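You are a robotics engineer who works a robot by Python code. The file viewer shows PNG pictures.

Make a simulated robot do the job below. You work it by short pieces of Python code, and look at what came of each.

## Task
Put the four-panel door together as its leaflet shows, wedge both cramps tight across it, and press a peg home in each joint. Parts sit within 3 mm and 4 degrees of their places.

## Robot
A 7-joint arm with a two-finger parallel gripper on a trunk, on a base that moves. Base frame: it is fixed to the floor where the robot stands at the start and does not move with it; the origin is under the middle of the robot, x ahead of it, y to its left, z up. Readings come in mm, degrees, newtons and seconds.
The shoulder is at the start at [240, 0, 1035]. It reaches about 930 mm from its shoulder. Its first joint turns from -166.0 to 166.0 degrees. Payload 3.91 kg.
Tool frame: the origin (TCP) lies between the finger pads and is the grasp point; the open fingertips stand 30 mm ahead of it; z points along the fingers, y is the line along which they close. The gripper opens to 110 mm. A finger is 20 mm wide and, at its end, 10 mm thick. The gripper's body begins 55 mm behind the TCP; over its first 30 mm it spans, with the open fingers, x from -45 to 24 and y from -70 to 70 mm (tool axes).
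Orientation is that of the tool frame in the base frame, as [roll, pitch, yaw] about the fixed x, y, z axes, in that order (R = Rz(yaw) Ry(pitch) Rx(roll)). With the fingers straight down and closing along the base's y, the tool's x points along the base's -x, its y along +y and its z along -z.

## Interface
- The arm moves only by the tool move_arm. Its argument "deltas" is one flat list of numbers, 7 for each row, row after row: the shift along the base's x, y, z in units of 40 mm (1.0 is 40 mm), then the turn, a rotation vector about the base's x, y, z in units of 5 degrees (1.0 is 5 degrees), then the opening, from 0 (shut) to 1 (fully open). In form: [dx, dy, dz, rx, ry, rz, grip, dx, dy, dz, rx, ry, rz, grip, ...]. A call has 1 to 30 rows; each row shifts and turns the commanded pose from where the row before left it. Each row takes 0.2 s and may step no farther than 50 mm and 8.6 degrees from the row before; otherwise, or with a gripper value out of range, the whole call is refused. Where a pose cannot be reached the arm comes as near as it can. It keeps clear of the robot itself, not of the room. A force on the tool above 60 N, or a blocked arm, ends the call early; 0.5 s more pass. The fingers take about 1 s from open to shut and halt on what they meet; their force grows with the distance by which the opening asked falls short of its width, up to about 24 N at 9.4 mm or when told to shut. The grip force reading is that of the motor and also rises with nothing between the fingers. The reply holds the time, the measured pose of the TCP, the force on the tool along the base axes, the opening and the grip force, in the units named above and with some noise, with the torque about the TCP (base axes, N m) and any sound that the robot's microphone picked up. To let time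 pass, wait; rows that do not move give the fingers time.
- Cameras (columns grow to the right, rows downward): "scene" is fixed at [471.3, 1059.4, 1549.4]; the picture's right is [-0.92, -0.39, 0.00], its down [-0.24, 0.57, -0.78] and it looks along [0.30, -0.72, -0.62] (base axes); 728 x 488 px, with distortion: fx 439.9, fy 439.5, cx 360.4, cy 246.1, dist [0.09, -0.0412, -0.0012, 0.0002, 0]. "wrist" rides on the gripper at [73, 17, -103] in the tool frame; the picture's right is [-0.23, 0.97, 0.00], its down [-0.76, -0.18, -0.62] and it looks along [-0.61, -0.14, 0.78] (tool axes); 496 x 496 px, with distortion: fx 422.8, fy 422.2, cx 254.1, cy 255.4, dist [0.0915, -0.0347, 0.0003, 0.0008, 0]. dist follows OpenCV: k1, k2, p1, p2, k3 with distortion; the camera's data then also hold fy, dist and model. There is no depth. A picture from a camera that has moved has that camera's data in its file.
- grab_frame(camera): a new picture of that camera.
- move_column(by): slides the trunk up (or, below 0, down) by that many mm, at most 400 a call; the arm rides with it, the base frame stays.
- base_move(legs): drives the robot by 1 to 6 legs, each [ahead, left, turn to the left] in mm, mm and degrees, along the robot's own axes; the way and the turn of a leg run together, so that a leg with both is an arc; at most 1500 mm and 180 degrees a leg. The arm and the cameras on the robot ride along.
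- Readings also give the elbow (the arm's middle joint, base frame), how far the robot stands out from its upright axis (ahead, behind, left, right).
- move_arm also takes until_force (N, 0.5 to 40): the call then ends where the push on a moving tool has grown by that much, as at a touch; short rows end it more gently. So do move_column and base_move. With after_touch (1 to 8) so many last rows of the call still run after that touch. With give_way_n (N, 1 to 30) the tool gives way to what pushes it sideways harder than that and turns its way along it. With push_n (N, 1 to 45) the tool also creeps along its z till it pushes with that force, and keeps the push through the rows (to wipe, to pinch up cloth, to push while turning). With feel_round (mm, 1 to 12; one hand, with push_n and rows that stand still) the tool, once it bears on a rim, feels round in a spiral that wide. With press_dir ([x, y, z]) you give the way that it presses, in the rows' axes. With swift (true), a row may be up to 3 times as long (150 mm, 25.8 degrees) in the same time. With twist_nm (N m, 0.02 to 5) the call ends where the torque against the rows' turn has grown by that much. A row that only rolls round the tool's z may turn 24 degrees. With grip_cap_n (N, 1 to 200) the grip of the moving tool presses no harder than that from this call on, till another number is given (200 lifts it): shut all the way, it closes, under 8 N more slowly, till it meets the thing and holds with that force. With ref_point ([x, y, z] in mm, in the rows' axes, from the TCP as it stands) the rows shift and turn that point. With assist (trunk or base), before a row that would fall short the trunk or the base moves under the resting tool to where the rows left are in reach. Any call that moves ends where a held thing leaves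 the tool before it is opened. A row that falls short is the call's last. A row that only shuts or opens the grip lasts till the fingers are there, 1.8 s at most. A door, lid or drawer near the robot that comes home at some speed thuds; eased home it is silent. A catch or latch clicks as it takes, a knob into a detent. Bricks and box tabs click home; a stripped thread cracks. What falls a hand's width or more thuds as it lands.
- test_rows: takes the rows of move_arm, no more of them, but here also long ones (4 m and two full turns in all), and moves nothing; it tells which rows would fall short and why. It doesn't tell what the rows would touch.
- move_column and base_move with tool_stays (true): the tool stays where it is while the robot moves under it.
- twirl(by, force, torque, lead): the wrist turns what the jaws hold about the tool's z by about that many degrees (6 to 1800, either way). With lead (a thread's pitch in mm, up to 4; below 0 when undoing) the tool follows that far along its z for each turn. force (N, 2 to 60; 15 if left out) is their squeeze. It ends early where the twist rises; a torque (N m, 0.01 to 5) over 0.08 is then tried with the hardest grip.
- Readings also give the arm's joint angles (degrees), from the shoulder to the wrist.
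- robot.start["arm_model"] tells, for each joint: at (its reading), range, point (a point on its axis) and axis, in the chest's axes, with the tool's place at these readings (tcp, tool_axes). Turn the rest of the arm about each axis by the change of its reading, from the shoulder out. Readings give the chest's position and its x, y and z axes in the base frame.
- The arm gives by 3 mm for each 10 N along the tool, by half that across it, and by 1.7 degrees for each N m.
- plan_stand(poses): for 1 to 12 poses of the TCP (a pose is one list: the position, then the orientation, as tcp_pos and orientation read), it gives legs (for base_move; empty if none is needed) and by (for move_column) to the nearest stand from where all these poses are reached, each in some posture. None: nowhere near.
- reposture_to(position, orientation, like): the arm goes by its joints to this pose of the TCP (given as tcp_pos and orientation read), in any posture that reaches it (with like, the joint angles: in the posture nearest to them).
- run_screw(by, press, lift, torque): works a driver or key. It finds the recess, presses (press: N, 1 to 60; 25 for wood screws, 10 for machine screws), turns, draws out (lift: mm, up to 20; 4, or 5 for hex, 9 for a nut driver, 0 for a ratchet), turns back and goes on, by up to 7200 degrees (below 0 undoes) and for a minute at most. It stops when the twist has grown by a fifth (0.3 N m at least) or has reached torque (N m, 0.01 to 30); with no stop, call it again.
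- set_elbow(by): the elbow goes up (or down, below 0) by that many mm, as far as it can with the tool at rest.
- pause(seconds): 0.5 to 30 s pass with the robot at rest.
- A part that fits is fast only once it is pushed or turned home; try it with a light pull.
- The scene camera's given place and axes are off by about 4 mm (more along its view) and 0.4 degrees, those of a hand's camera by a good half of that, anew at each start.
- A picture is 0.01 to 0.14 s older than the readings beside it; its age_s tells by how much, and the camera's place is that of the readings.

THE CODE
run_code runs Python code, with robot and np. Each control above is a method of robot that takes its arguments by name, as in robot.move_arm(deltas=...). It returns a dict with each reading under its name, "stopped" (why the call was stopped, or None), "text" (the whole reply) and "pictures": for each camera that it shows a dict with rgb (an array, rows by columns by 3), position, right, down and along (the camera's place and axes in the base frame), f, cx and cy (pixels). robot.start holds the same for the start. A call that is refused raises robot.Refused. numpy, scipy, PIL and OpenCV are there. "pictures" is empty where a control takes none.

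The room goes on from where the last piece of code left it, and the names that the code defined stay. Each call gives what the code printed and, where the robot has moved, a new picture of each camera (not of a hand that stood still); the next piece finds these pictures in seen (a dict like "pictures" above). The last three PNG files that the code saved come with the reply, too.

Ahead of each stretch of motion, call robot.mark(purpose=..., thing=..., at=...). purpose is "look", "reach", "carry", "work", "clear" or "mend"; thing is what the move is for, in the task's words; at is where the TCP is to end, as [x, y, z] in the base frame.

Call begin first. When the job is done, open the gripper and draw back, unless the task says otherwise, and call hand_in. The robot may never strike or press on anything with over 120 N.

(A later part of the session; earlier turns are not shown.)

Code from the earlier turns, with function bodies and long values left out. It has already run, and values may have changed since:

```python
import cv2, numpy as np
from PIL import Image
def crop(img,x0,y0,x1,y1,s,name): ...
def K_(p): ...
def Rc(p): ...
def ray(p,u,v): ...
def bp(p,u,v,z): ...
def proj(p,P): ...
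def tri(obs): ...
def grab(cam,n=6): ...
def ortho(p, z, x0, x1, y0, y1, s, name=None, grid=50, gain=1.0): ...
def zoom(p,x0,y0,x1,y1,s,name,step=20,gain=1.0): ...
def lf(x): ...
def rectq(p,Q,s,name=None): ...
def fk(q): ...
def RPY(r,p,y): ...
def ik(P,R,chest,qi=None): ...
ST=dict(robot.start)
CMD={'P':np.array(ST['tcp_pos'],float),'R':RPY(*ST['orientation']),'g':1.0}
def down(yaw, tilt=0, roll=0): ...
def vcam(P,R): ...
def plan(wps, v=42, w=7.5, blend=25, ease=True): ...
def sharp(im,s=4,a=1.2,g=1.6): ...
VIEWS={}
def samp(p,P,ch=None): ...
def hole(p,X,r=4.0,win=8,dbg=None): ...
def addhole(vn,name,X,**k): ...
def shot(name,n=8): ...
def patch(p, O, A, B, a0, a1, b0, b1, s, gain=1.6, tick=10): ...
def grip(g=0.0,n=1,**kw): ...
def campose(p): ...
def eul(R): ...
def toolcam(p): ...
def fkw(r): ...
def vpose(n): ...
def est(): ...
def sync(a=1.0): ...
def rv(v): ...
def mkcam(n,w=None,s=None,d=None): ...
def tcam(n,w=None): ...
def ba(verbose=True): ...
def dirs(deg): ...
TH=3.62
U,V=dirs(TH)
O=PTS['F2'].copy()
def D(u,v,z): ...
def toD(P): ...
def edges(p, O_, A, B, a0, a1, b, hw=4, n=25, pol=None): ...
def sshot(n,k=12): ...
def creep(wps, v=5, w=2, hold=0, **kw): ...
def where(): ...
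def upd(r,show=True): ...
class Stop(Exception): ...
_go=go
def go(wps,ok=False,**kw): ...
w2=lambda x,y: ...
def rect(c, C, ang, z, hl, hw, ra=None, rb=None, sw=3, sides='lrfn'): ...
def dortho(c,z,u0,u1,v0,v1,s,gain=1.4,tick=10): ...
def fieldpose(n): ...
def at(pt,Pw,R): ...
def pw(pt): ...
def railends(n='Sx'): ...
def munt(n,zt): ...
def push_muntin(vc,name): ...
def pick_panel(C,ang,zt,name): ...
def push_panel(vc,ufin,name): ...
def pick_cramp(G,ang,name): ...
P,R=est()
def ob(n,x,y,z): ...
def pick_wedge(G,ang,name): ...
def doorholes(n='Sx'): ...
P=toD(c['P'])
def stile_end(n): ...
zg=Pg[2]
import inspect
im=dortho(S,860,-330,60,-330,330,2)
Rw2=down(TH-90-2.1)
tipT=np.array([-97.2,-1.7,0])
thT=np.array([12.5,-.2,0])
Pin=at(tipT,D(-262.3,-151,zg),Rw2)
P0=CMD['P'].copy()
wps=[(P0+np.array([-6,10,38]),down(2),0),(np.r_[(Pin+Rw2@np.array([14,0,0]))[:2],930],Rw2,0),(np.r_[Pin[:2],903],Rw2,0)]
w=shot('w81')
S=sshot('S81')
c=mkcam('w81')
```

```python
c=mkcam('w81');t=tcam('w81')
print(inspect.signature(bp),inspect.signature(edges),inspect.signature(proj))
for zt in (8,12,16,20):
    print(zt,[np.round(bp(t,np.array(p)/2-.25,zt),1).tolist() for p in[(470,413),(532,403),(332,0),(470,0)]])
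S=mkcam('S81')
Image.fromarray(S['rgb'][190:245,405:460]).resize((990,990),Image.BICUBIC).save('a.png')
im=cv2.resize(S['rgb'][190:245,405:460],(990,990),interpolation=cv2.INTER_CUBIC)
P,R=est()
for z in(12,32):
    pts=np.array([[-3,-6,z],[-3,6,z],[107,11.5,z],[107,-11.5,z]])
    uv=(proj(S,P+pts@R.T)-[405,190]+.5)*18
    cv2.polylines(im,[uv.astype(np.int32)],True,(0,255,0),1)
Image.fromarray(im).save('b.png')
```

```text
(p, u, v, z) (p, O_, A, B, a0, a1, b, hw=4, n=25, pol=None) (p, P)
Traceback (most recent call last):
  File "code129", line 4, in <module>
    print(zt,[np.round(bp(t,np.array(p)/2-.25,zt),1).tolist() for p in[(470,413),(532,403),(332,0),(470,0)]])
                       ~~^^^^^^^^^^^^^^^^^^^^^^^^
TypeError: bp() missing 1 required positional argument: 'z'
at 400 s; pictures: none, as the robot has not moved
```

```python
for zt in (8,12,16,20):
    print(zt,[np.round(bp(t,p[0]/2-.25,p[1]/2-.25,zt),1).tolist() for p in[(470,413),(532,403),(332,0),(470,0)]])
S=mkcam('S81')
im=cv2.resize(S['rgb'][190:245,405:460],(990,990),interpolation=cv2.INTER_CUBIC)
P,R=est()
for z in(12,32):
    pts=np.array([[-3,-6,z],[-3,6,z],[107,11.5,z],[107,-11.5,z]])
    uv=(proj(S,P+pts@R.T)-[405,190]+.5)*18
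    cv2.polylines(im,[uv.astype(np.int32)],True,(0,255,0),1)
Image.fromarray(im).save('b.png')
```

```text
8 [[8.0, -3.4, 8.0], [7.7, 6.1, 8.0], [62.4, -4.9, 8.0], [59.1, 9.8, 8.0]]
12 [[5.6, -4.1, 12.0], [5.2, 5.8, 12.0], [61.9, -5.7, 12.0], [58.6, 9.6, 12.0]]
16 [[3.2, -4.8, 16.0], [2.8, 5.4, 16.0], [61.5, -6.5, 16.0], [58.1, 9.3, 16.0]]
20 [[0.9, -5.6, 20.0], [0.4, 5.0, 20.0], [61.1, -7.3, 20.0], [57.5, 9.1, 20.0]]
at 400 s; pictures: b.png
```

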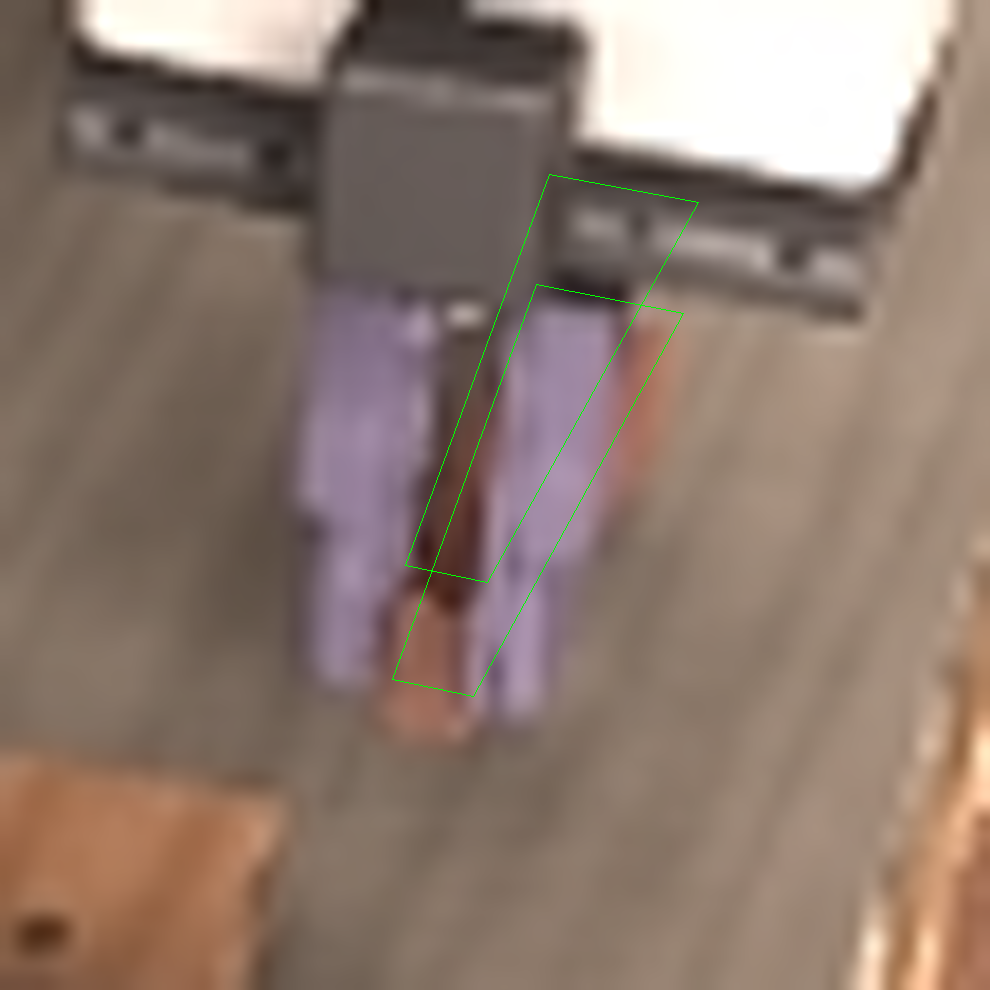

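```python
Pd=D(-261.0,-246,877)
robot.mark(purpose='mend',thing='second wedge',at=Pd.round(1).tolist())
r=creep([(D(-261.0,-246,889),Rw2,0),(Pd,Rw2,0)],v=3.5,until_force=2.5)
where()
w=shot('w82');S=sshot('S82');t=tcam('w82');c=mkcam('w82')
Image.fromarray(w['rgb']).resize((992,992),Image.BICUBIC).save('a.png')
Image.fromarray(dortho(c,860,-320,-180,-330,-190,6)).save('b.png')
Image.fromarray(S['rgb'][150:330,330:510]).resize((900,900),Image.BICUBIC).save('c.png')
```

```text
t 401.9 P [667.4, 131.5, 883.2] O [-180.0, -0.5, -88.5] F [-0.8, 0.4, 0.4] T [-0.01, -0.02, 0.02] w 12.3 23.3 q [77.0, 109.0, -86.0, 141.0, -75.0, 78.0, 151.0] stop: stopped in row 9: the force on the tool changed by as much as was asked; the commanded pose now lies on the row's line, as far along as the tool got
door [-262.5 -247.   882.9] [-179.95   -0.46  -88.52] cmd [-262.5 -247.   882.9]
at 402 s; pictures: scene, wrist, a.png, b.png, c.png
```

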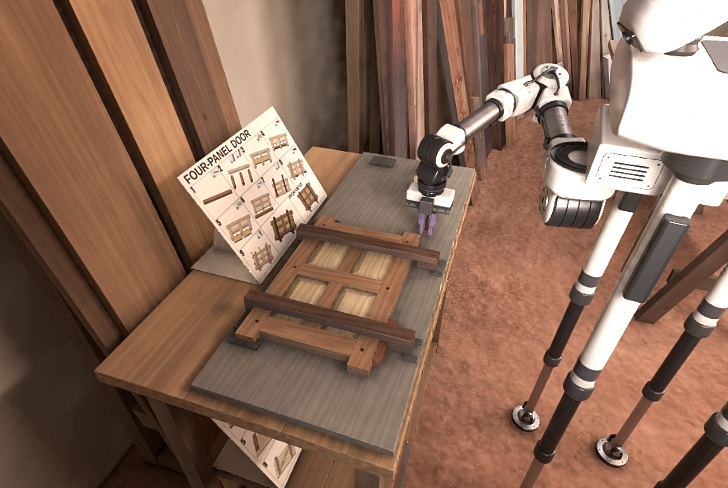

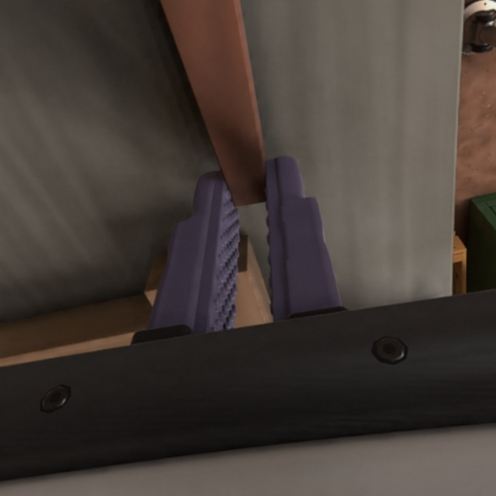

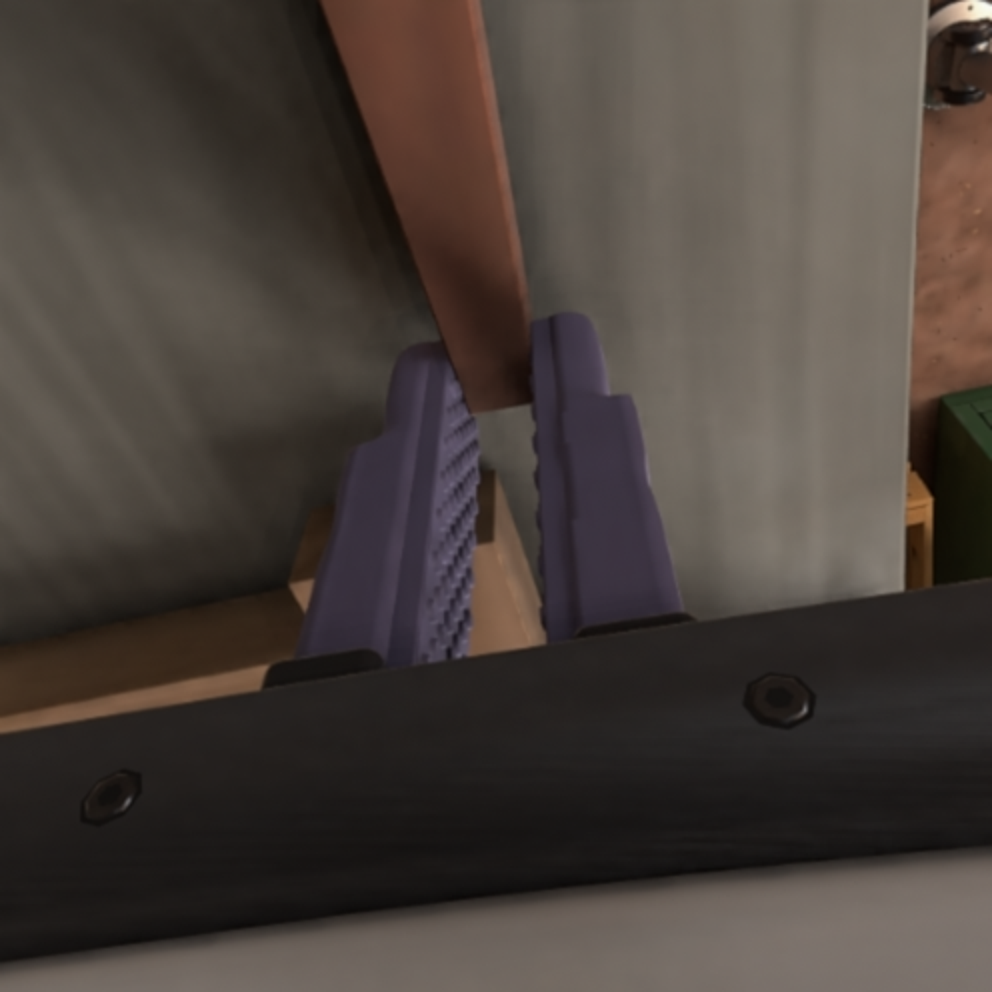

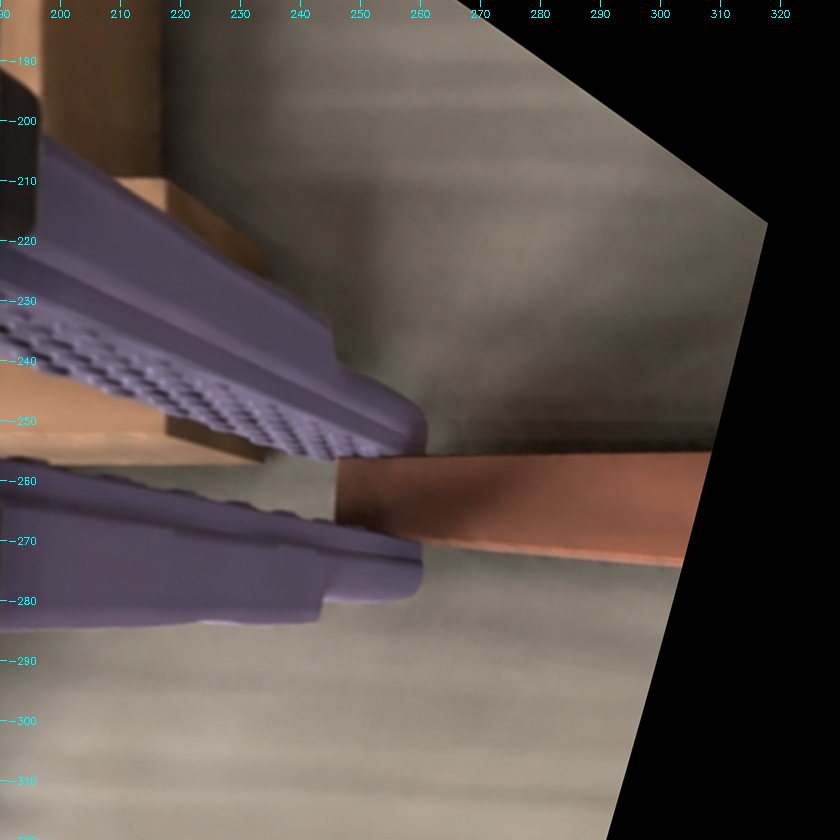

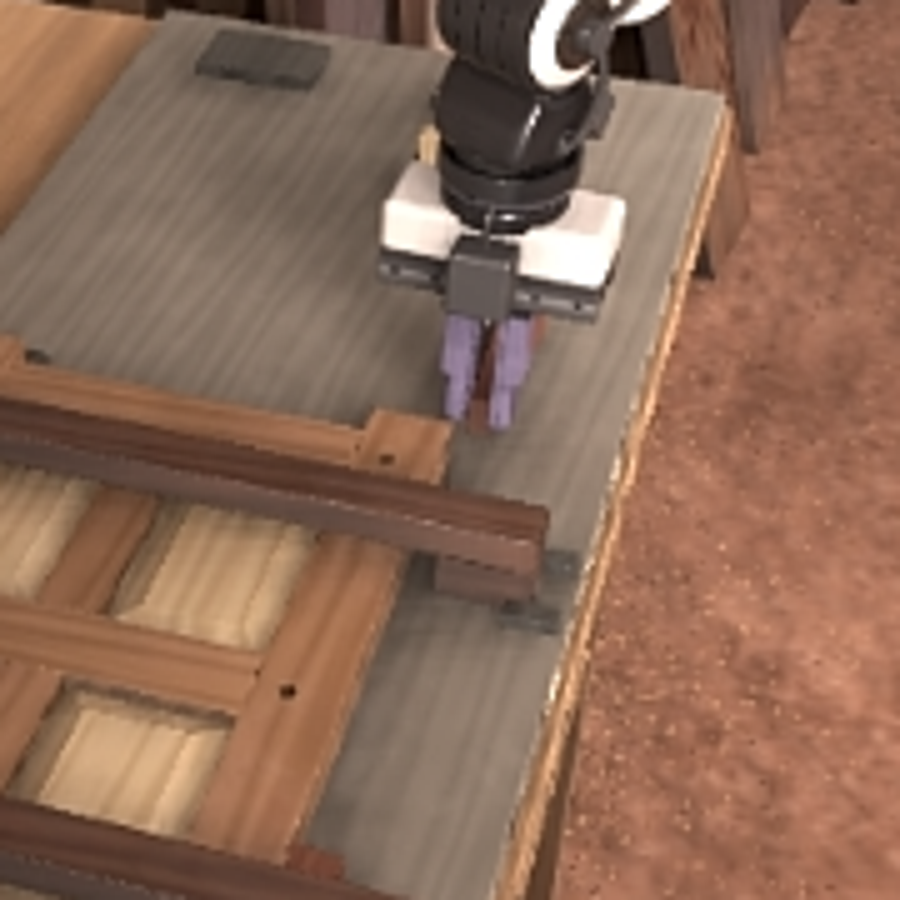

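```python
Pb=D(-265.5,-376,875)
wps=[(D(-263.5,-275,878),Rw2,.38),(Pb,Rw2,.38)]
g0=CMD['g'];CMD['g']=.38
go(wps,v=30,test=True);CMD['g']=g0
robot.mark(purpose='reach',thing='second wedge',at=Pb.round(1).tolist())
grip(.38)
go(wps,v=30)
where();print(ST['joint angles'])
w=shot('w83');S=sshot('S83');c=mkcam('w83')
Image.fromarray(dortho(c,860,-320,-200,-440,-290,6)).save('b.png')
Image.fromarray(S['rgb'][130:310,330:510]).resize((900,900),Image.BICUBIC).save('c.png')
```

```text
7 every row is in reach
t 402.6 P [669.4, 132.1, 882.3] O [179.8, 0.1, -88.5] F [0.1, -0.8, -0.1] T [0.01, -0.01, -0.02] w 42.4 0.0 q [77.0, 109.0, -86.0, 141.0, -75.0, 78.0, 151.0] stop: None
    ['mean force: [-0.02, 0.0, 0.46]']
t 404.5 P [672.5, 3.1, 874.1] O [179.8, 0.3, -88.3] F [0.2, 0.0, -0.3] T [-0.02, 0.02, -0.03] w 42.4 0.1 q [94.0, 105.0, -89.0, 134.0, -77.0, 80.0, 126.0] stop: None
door [-264.6 -375.7  874.1] [179.86   0.4  -88.41] cmd [-265.5 -376.   875. ]
[94.5, 105.4, -88.6, 133.5, -77.3, 80.4, 126.3]
at 404 s; pictures: scene, wrist, b.png, c.png
```

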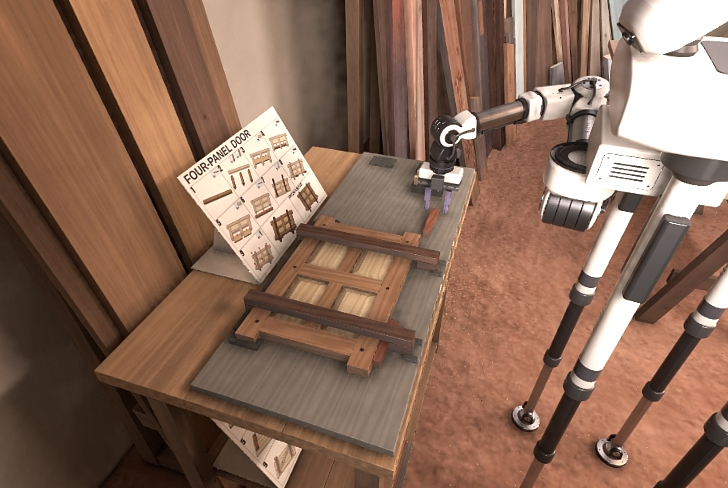

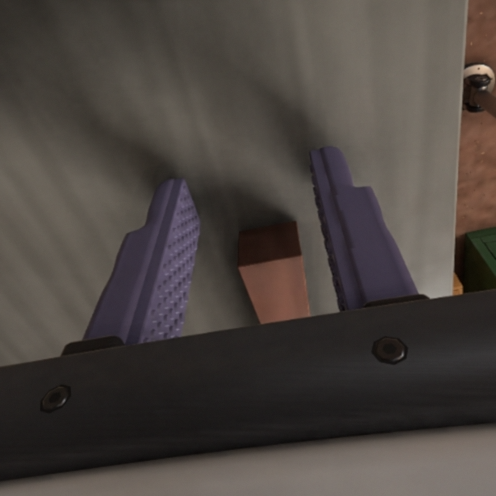

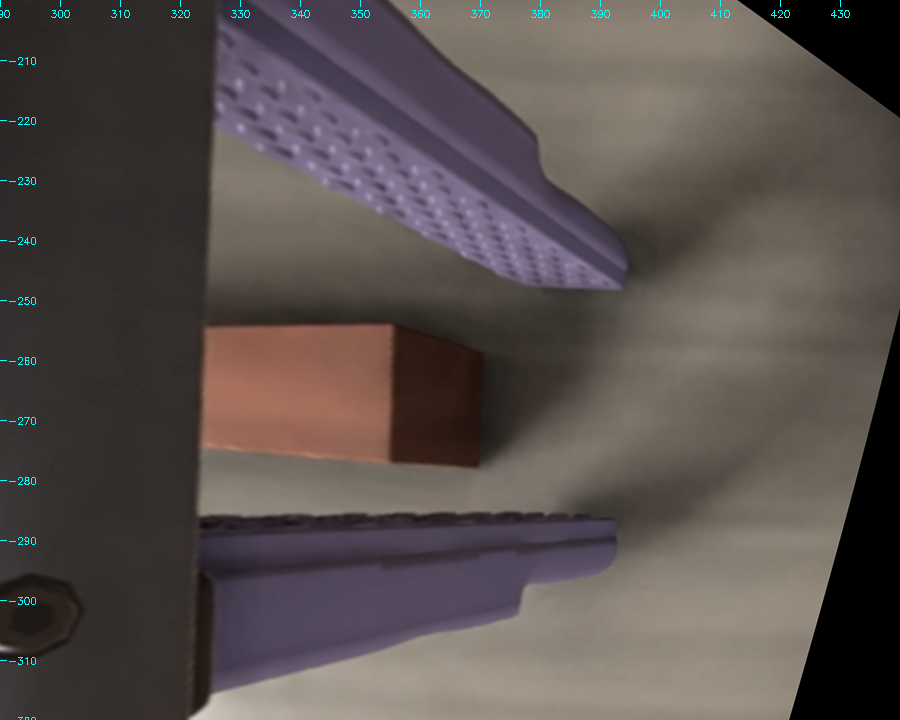

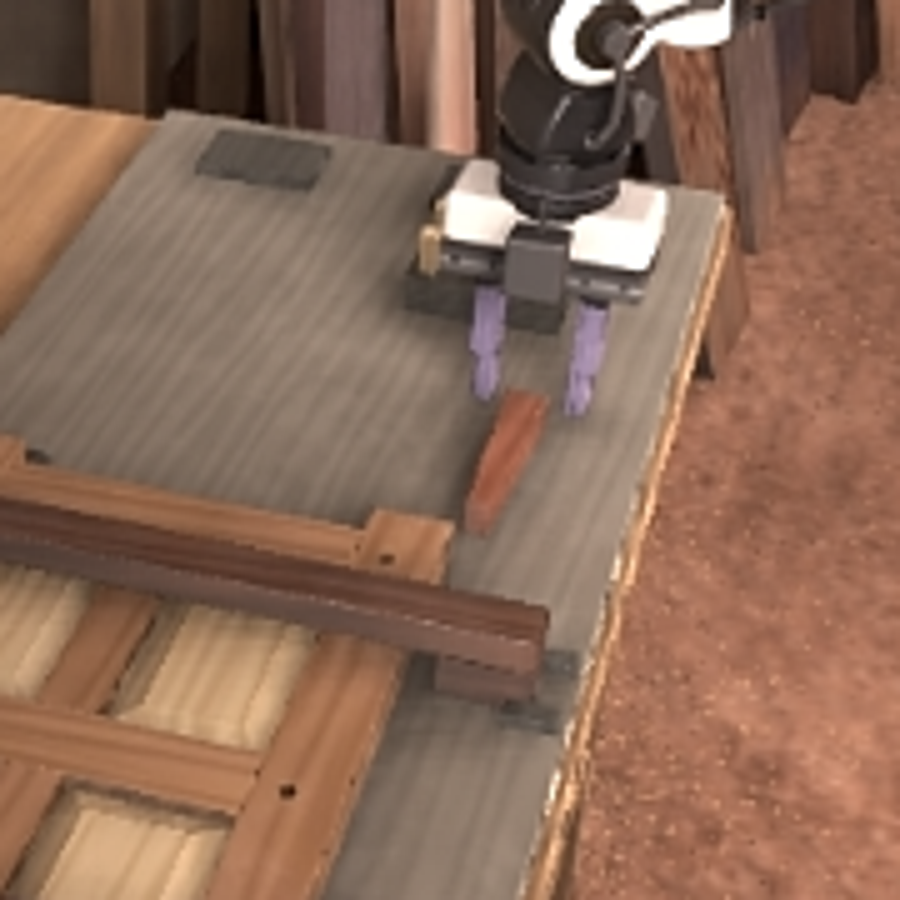

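```python
robot.mark(purpose='work',thing='second wedge',at=D(-266.5,-184,875).round(1).tolist())
grip(0)
r=creep([(D(-266.7,-335,875.5),Rw2,0),(D(-267,-268,875.5),Rw2,0)],v=5,until_force=6)
where();print(ST['joint angles'])
w=shot('w84');S=sshot('S84');c=mkcam('w84')
Image.fromarray(dortho(c,860,-320,-200,-330,-180,6)).save('b.png')
Image.fromarray(S['rgb'][180:300,360:480]).resize((960,960),Image.BICUBIC).save('c.png')
```

```text
t 405.6 P [672.5, 2.7, 874.2] O [179.8, 0.3, -88.3] F [-0.2, -0.4, -0.3] T [-0.03, 0.01, 0.03] w 0.2 18.9 q [94.0, 105.0, -88.0, 134.0, -77.0, 80.0, 126.0] stop: None
    ['mean force: [-0.14, 0.14, -0.22]']
t 410.7 P [666.2, 112.3, 875.8] O [179.8, 0.3, -88.3] F [-1.5, 0.4, -0.7] T [-0.01, 0.01, 0.02] w 0.2 17.9 q [81.0, 109.0, -87.0, 141.0, -76.0, 77.0, 147.0] stop: None
door [-264.3 -266.4  875.8] [179.83   0.38 -88.43] cmd [-267.  -268.   875.5]
[80.8, 108.7, -87.4, 140.7, -75.6, 77.0, 146.9]
at 411 s; pictures: scene, wrist, b.png, c.png
```

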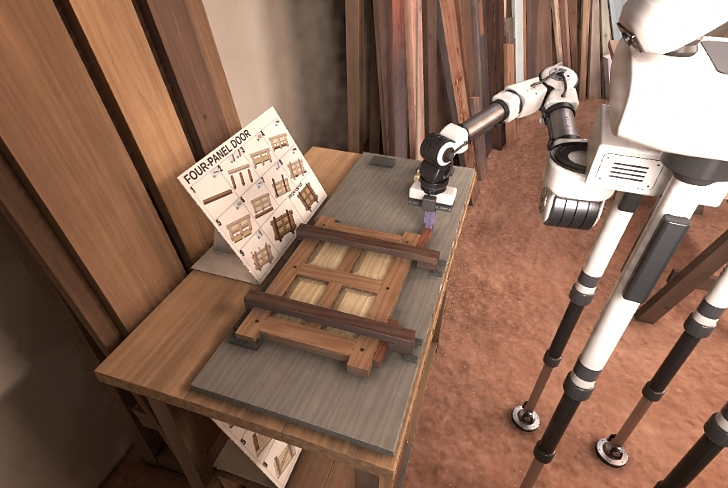

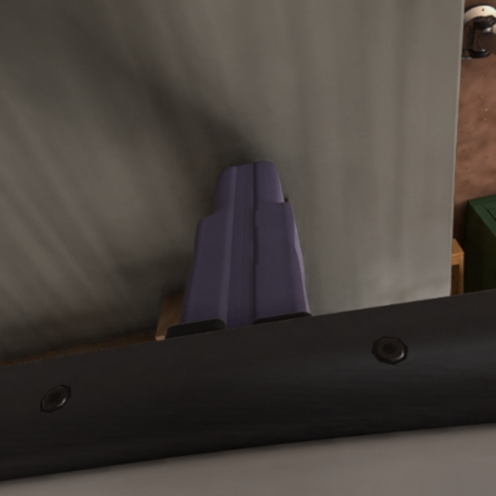

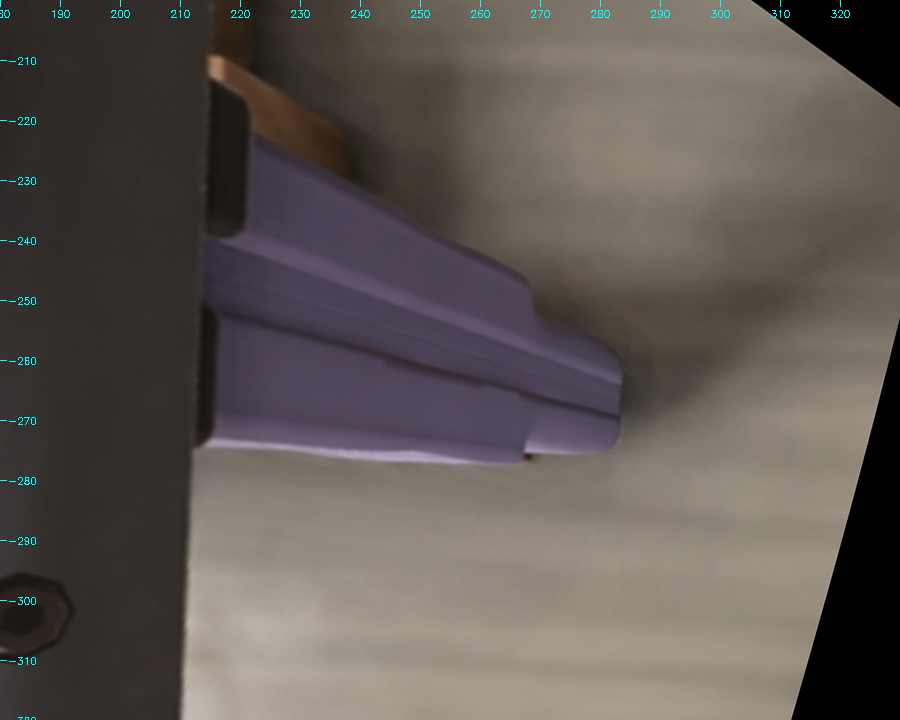

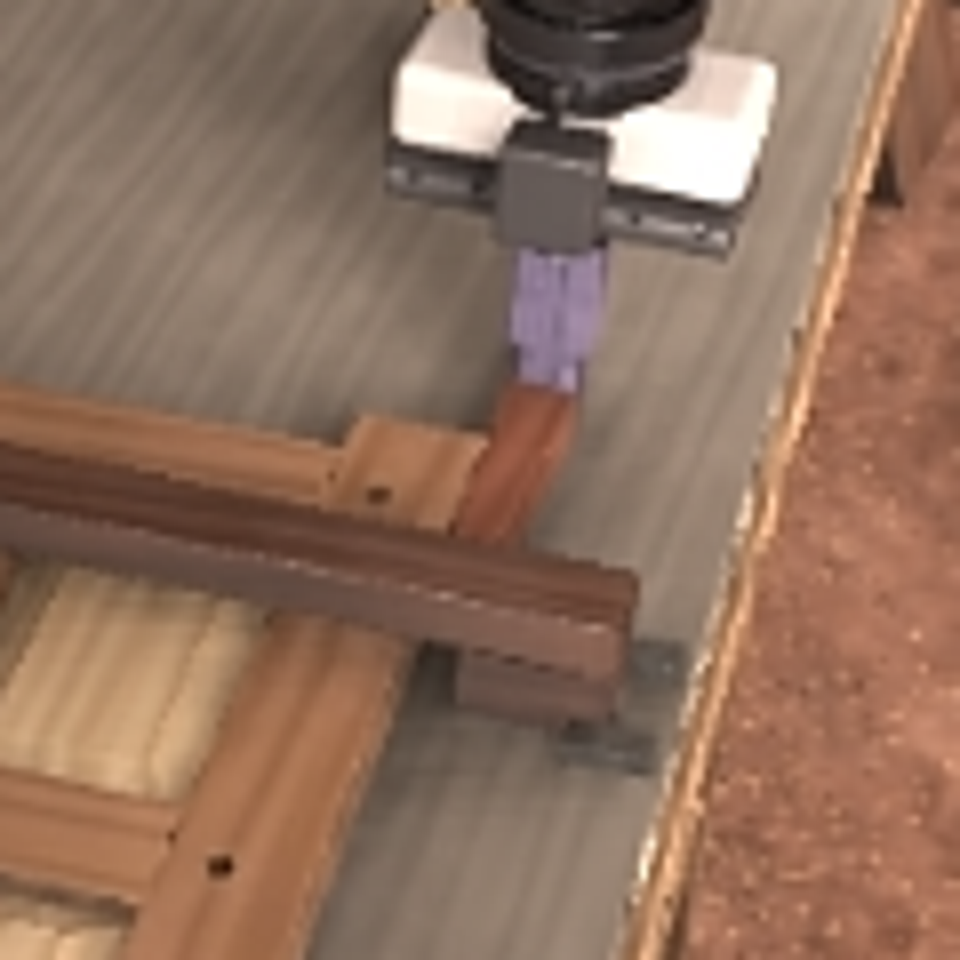

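```python
wps=[(D(-269.5,-235,877),Rw2,0),(D(-269.5,-168,877),Rw2,0)]
go(wps,v=10,test=True)
r=creep(wps,v=5,until_force=8)
where();print(ST['joint angles'])
w=shot('w85');S=sshot('S85');c=mkcam('w85')
Image.fromarray(S['rgb'][180:300,360:480]).resize((960,960),Image.BICUBIC).save('c.png')
doorholes()
```

```text
13 every row is in reach
t 415.0 P [656.1, 193.7, 876.9] O [179.8, 0.3, -88.3] F [-0.5, -0.4, -0.6] T [0.02, 0.01, -0.01] w 0.2 19.2 q [66.0, 111.0, -87.0, 143.0, -75.0, 75.0, 163.0] stop: stopped in row 19: the force on the tool changed by as much as was asked; the commanded pose now lies on the row's line, as far along as the tool got
door [-268.6 -184.9  877.1] [179.86   0.27 -88.33] cmd [-268.6 -184.9  877.1]
[66.4, 110.7, -87.4, 142.6, -74.8, 74.9, 162.9]
far [[-0.6, 179.1], [0.0, 0.8], [0.4, -178.5]] near [[-227.7, 179.2], [-227.4, 0.6], [-228.3, -178.8]]
at 415 s; pictures: scene, wrist, c.png
```

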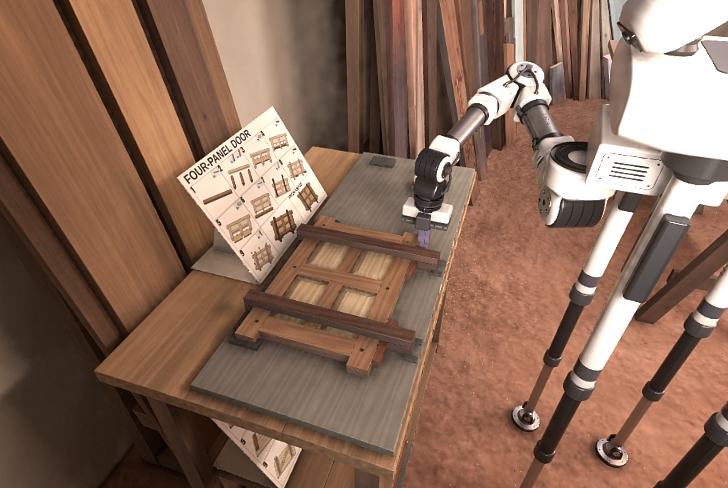

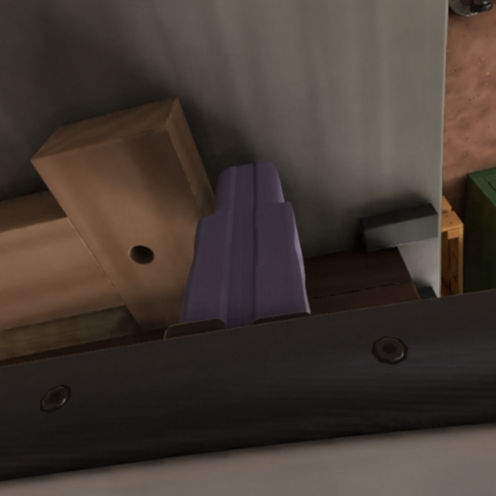

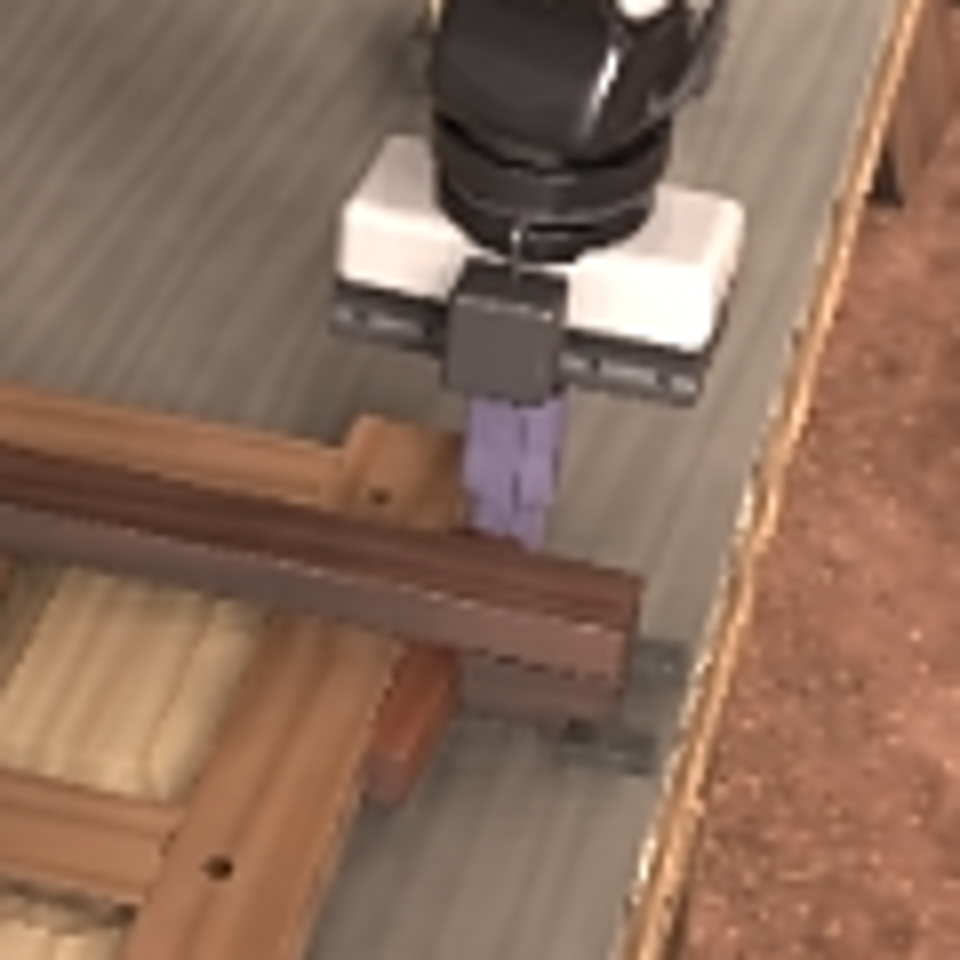

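```python
def holes6(n='Sx'):
    S=sshot(n);return np.array([[toD(hole(S,D(u,v+dv,863.3),win=3)[0])[:2] for v in(179.7,1,-177.7)] for u,dv in((0,0),(-227.5,0.5))])
def shear():
    h=holes6();return round(float(h[1,:2,1].mean()-h[0,:2,1].mean()),2),round(float(h[0,:2,1].mean()-89.9),2),(h[0,:,0]-h[1,:,0]).round(1).tolist()
print(shear())
for k in range(5):
    r=creep([(CMD['P']+V*(3 if k==0 else 1.5),Rw2,0)],v=1.5,hold=2)
    F=np.array(ST['ft_force']);s=shear();print(k,'Fv',round(F@V,1),'Fu',round(F@U,1),toD(est()[0]).round(1),s)
    if -F@V>26 or s[0]>1.6: break
```

```text
(-0.1, 0.07, [227.1, 227.4, 228.6])
t 415.9 P [656.7, 195.6, 877.2] O [-179.9, -0.2, -88.4] F [1.7, -4.9, 1.5] T [-0.08, 0.0, -0.04] w 0.2 19.1 q [66.0, 111.0, -87.0, 143.0, -75.0, 75.0, 164.0] stop: None
    ['mean force: [1.93, -4.84, 0.71]']
0 Fv -5.0 Fu 1.4 [-269.1 -183.5  876.9] (-0.11, 0.08, [227.2, 227.5, 228.7])
t 416.6 P [656.7, 195.8, 877.2] O [-180.0, -0.4, -88.4] F [0.0, -6.1, -0.2] T [-0.14, -0.03, 0.02] w 0.2 19.5 q [66.0, 111.0, -88.0, 143.0, -75.0, 75.0, 164.0] stop: None
    ['mean force: [-0.39, -6.14, 0.52]']
1 Fv -6.1 Fu -0.4 [-269.2 -183.4  877.1] (-0.08, 0.06, [227.1, 227.4, 229.0])
t 417.3 P [656.5, 196.3, 877.1] O [-180.0, -0.5, -88.5] F [1.6, -10.7, 3.2] T [-0.15, -0.03, -0.01] w 0.2 19.1 q [65.0, 111.0, -88.0, 143.0, -75.0, 75.0, 164.0] stop: None
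    ['mean force: [0.96, -11.43, 3.41]']
2 Fv -10.8 Fu 0.9 [-268.8 -182.6  877. ] (-0.07, 0.05, [227.3, 227.4, 228.7])
t 418.0 P [656.5, 196.6, 877.1] O [-180.0, -0.6, -88.7] F [-1.2, -13.2, 3.4] T [-0.25, -0.02, 0.02] w 0.2 18.7 q [65.0, 111.0, -88.0, 143.0, -75.0, 75.0, 164.0] stop: None
    ['mean force: [-0.74, -12.48, 2.99]']
3 Fv -13.1 Fu -2.0 [-268.7 -182.3  877. ] (-0.06, 0.04, [227.3, 227.4, 228.8])
t 418.7 P [657.8, 196.3, 875.3] O [-180.0, -0.7, -88.7] F [-0.5, -13.7, 3.6] T [-0.25, 0.01, -0.03] w 0.2 18.9 q [65.0, 111.0, -88.0, 143.0, -75.0, 75.0, 164.0] stop: None
    ['mean force: [-0.47, -15.0, 3.69]']
4 Fv -13.6 Fu -1.4 [-268.  -182.6  875.9] (0.08, 0.05, [227.3, 227.2, 228.9])
at 419 s; pictures: scene, wrist
```

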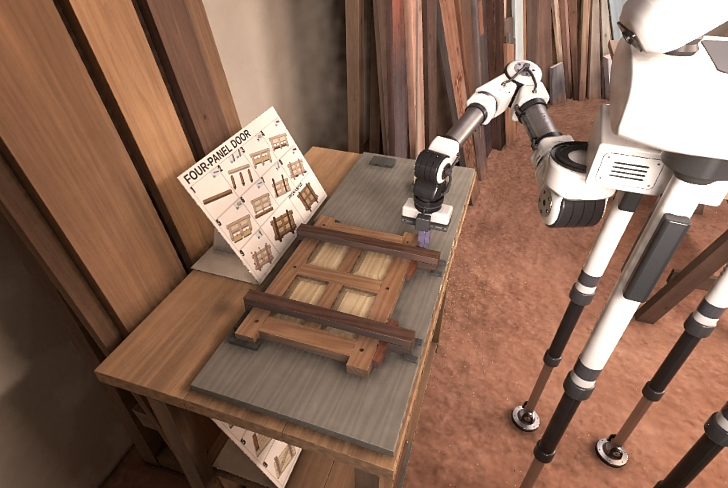

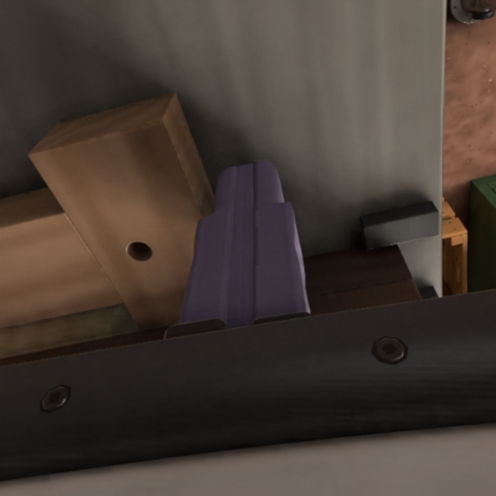

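```python
for k in range(4):
    r=creep([(CMD['P']+V*(5 if k==0 else 3),Rw2,0)],v=1.7,hold=2)
    F=np.array(ST['ft_force']);s=shear();print(k,'Fv',round(F@V,1),'Fu',round(F@U,1),toD(est()[0]).round(1),toD(CMD['P']).round(1),s)
    if -F@V>28 or s[0]>1.5 or r['stopped']: break
```

```text
t 419.8 P [656.1, 198.3, 878.1] O [179.9, -1.3, -88.8] F [0.9, -23.7, 1.1] T [-0.4, 0.03, -0.02] w 0.2 18.9 q [64.0, 112.0, -88.0, 142.0, -75.0, 76.0, 165.0] stop: None
    ['mean force: [1.12, -24.88, 1.33]']
0 Fv -23.7 Fu -0.6 [-268.8 -180.3  877.7] [-268.6 -170.9  877.1] (0.7, 0.54, [227.1, 227.0, 227.5])
t 420.7 P [657.4, 199.9, 877.7] O [179.8, -1.5, -88.8] F [0.1, -30.3, 4.2] T [-0.46, 0.04, 0.0] w 0.2 18.8 q [64.0, 112.0, -88.0, 142.0, -75.0, 76.0, 166.0] stop: None
    ['mean force: [-0.84, -29.15, 4.26]']
1 Fv -30.2 Fu -1.8 [-268.  -179.2  877.4] [-268.6 -167.9  877.1] (0.85, 0.55, [227.2, 227.0, 228.5])
at 421 s; pictures: scene, wrist
```

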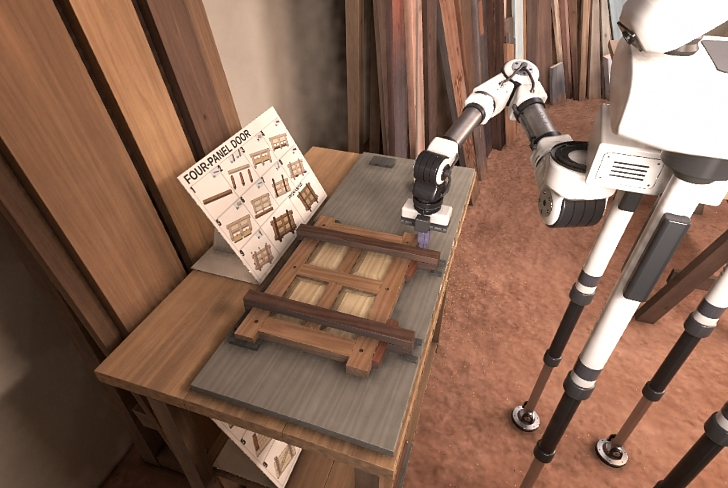

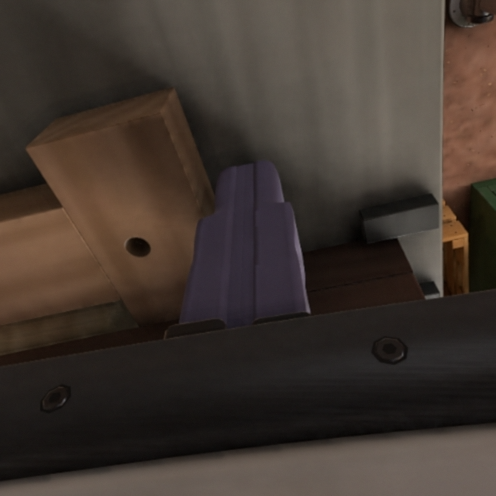

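```python
r=creep([(CMD['P']+V*4.5,down(TH-90-1.0),0)],v=1.5,hold=2)
F=np.array(ST['ft_force']);s=shear();print('Fv',round(F@V,1),'Fu',round(F@U,1),toD(est()[0]).round(1),toD(CMD['P']).round(1),s)
```

```text
t 421.8 P [656.2, 203.5, 877.1] O [179.9, -1.5, -87.9] F [1.2, -33.7, 4.5] T [-0.56, -0.08, 0.02] w 0.2 18.6 q [63.0, 112.0, -88.0, 142.0, -75.0, 76.0, 165.0] stop: None
    ['mean force: [1.69, -32.78, 4.63]']
Fv -33.7 Fu -0.9 [-268.5 -175.7  877. ] [-268.6 -163.4  877.1] (1.14, 2.73, [226.8, 226.5, 227.3])
at 422 s; pictures: scene, wrist
```

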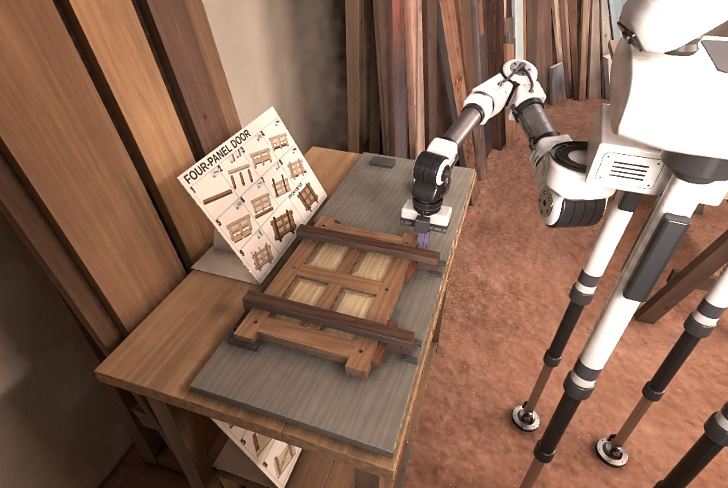

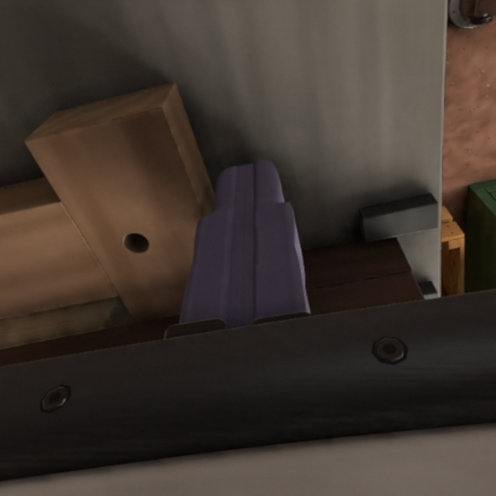

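```python
R0=down(TH)
Pl=D(-268.5,52,877)
wps=[(D(-269,-196,880),down(TH-90),0),(D(-269,-196,925),down(TH-80),0),(D(-269,-70,927),down(TH-30),0),(D(-268.5,45,905),R0,0),(Pl,R0,0)]
go(wps,v=40,test=True)
robot.mark(purpose='clear',thing='second wedge',at=D(-269,-196,925).round(1).tolist())
go(wps[:2],v=22)
S=sshot('S86');w=shot('w86');print(shear());doorholes()
Image.fromarray(dortho(S,855,-330,60,-300,300,2.2)).save('a.png')
print([k for k in VIEWS])
```

```text
16 every row is in reach
t 423.4 P [657.9, 182.2, 924.7] O [-179.8, 0.1, -76.1] F [0.1, -0.1, 0.4] T [-0.01, -0.01, 0.0] w 0.2 19.0 q [71.0, 112.0, -78.0, 141.0, -67.0, 80.0, 147.0] stop: None
(0.75, 2.71, [227.0, 226.4, 227.5])
far [[0.3, 181.9], [-0.4, 3.4], [-0.0, -175.1]] near [[-226.7, 182.8], [-226.9, 4.0], [-227.5, -174.3]]
['W0', 'W1', 'W2', 'W3', 'S0', 'W4', 'W5', 'W6', 'W7', 'W8', 'W9', 'W10', 'W11', 'W12', 'W13', 'W14', 'W15', 'W16', 'W17', 'S1', 'S2', 'W18', 'S3', 'S4', 'W19', 'W20', 'S5', 'W21', 'S6', 'W22', 'S7', 'W23', 'W24', 'W25', 'S8', 'S9', 'W26', 'W27', 'W28', 'W29', 'S10', 'W30', 'W31', 'S11', 'W32', 'W33', 'W34', 'S12', 'W35', 'W36', 'Sx', 'W37', 'W38', 'W39', 'W40', 'W41', 'W42', 'W43', 'W44', 'W45', 'W46', 'W47', 'W48', 'W49', 'W50', 'W51', 'W52', 'W53', 'S13', 'W54', 'S14', 'W55', 'S15', 'W56', 'W57', 'S16', 'W58', 'S17', 'W59', 'W60', 'S18', 'S19', 'W61', 'W62', 'S20', 'W63', 'W64', 'W65', 'W66', 'W67', 'W68', 'W69', 'S80', 'w80', 'w81', 'S81', 'w82', 'S82', 'w83', 'S83', 'w84', 'S84', 'w85', 'S85', 'S86', 'w86']
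at 423 s; pictures: scene, wrist, a.png
```

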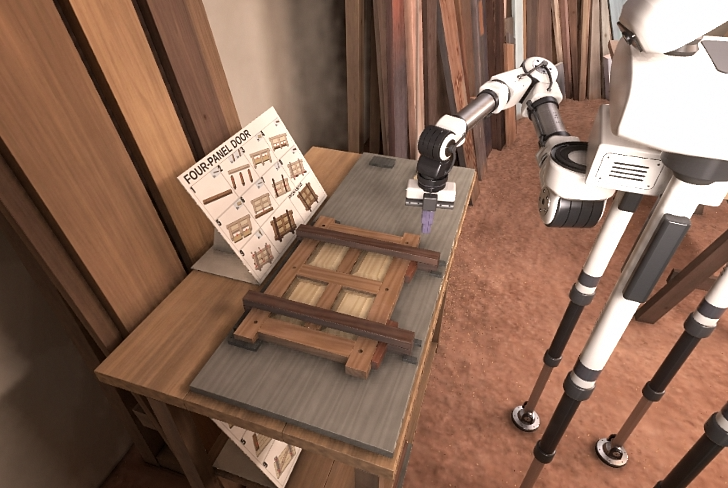

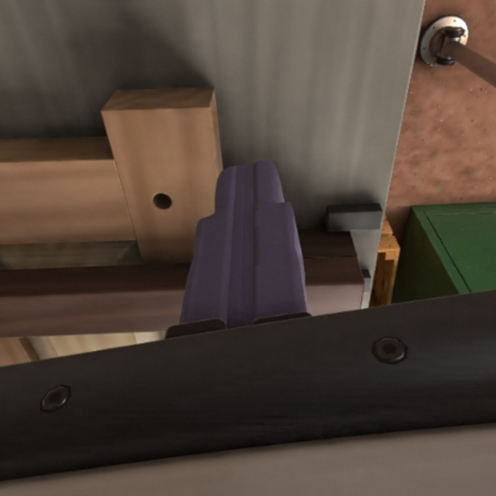

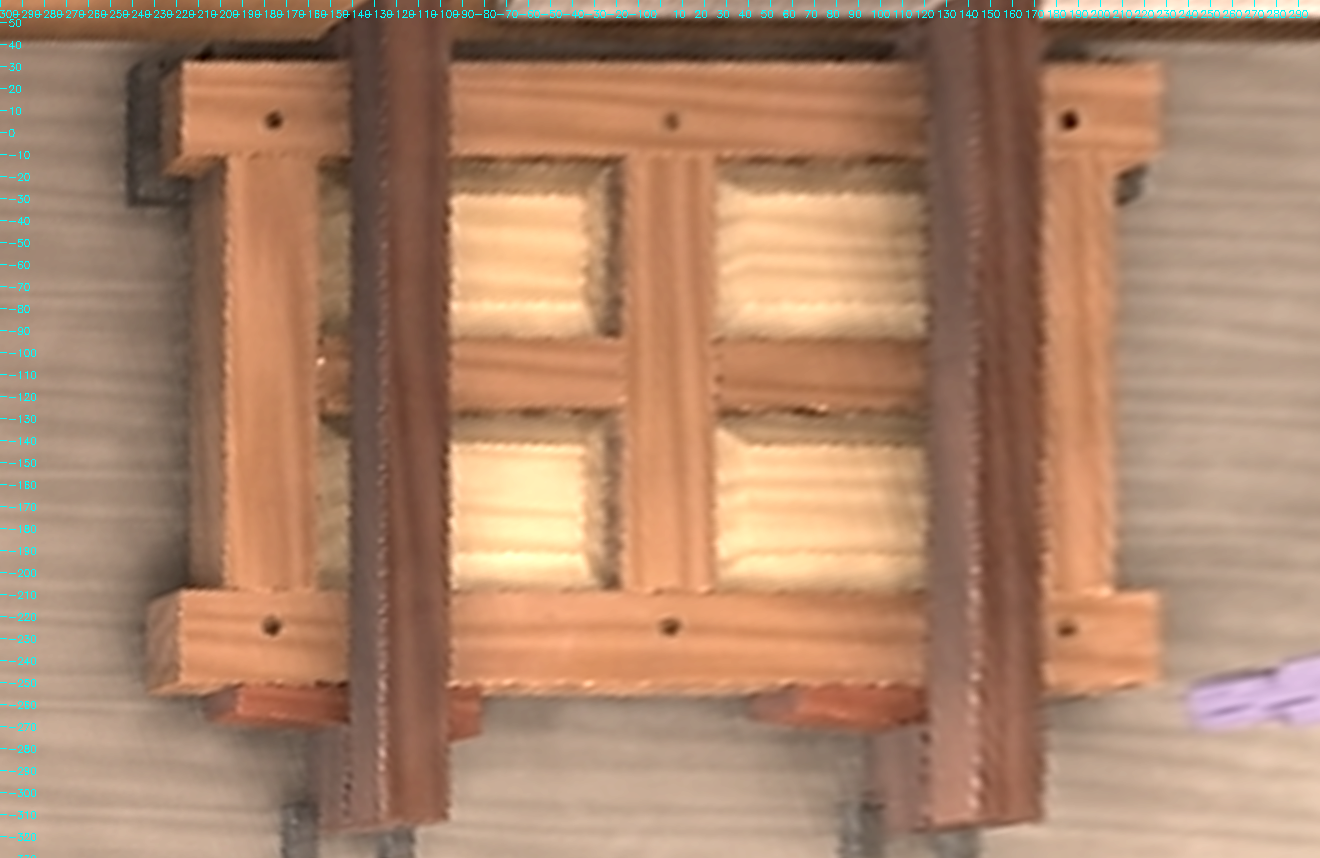

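```python
S0=mkcam('S0')
ims=[dortho(mkcam(n),848,-70,70,-280,280,2.5,gain=1.8) for n in('S0','S1','S80','S86')]
Image.fromarray(np.vstack(ims)).save('a.png')
ims=[cv2.resize(VIEWS[n]['rgb'][305:365,215:285],(630,540),interpolation=cv2.INTER_CUBIC) for n in('S0','S1','S80','S86')]
Image.fromarray(np.clip(np.vstack([np.hstack(ims[:2]),np.hstack(ims[2:])])*1.5,0,255).astype(np.uint8)).save('b.png')
for n in VIEWS:
    if n[0] in'Ww':
        c=mkcam(n);uv=proj(c,np.array([D(0,225,845),D(0,-225,845)]));
        ok=[(0<a<496 and 0<b<320 and (D(0,vv,845)-c['position'])@c['along']>0) for (a,b),vv in zip(uv,(225,-225))]
        if any(ok):print(n,ok,uv.round(0).tolist(),toD(c['position']).round(0))
```

```text
W2 [np.False_, np.True_] [[-10000.0, -10000.0], [151.0, 35.0]] [-301. -118. 1162.]
W3 [np.False_, np.True_] [[635.0, 116.0], [124.0, 298.0]] [-225.   25. 1160.]
W10 [np.True_, np.False_] [[153.0, 255.0], [-10000.0, -10000.0]] [ -34.    2. 1112.]
at 423 s; pictures: a.png, b.png
```

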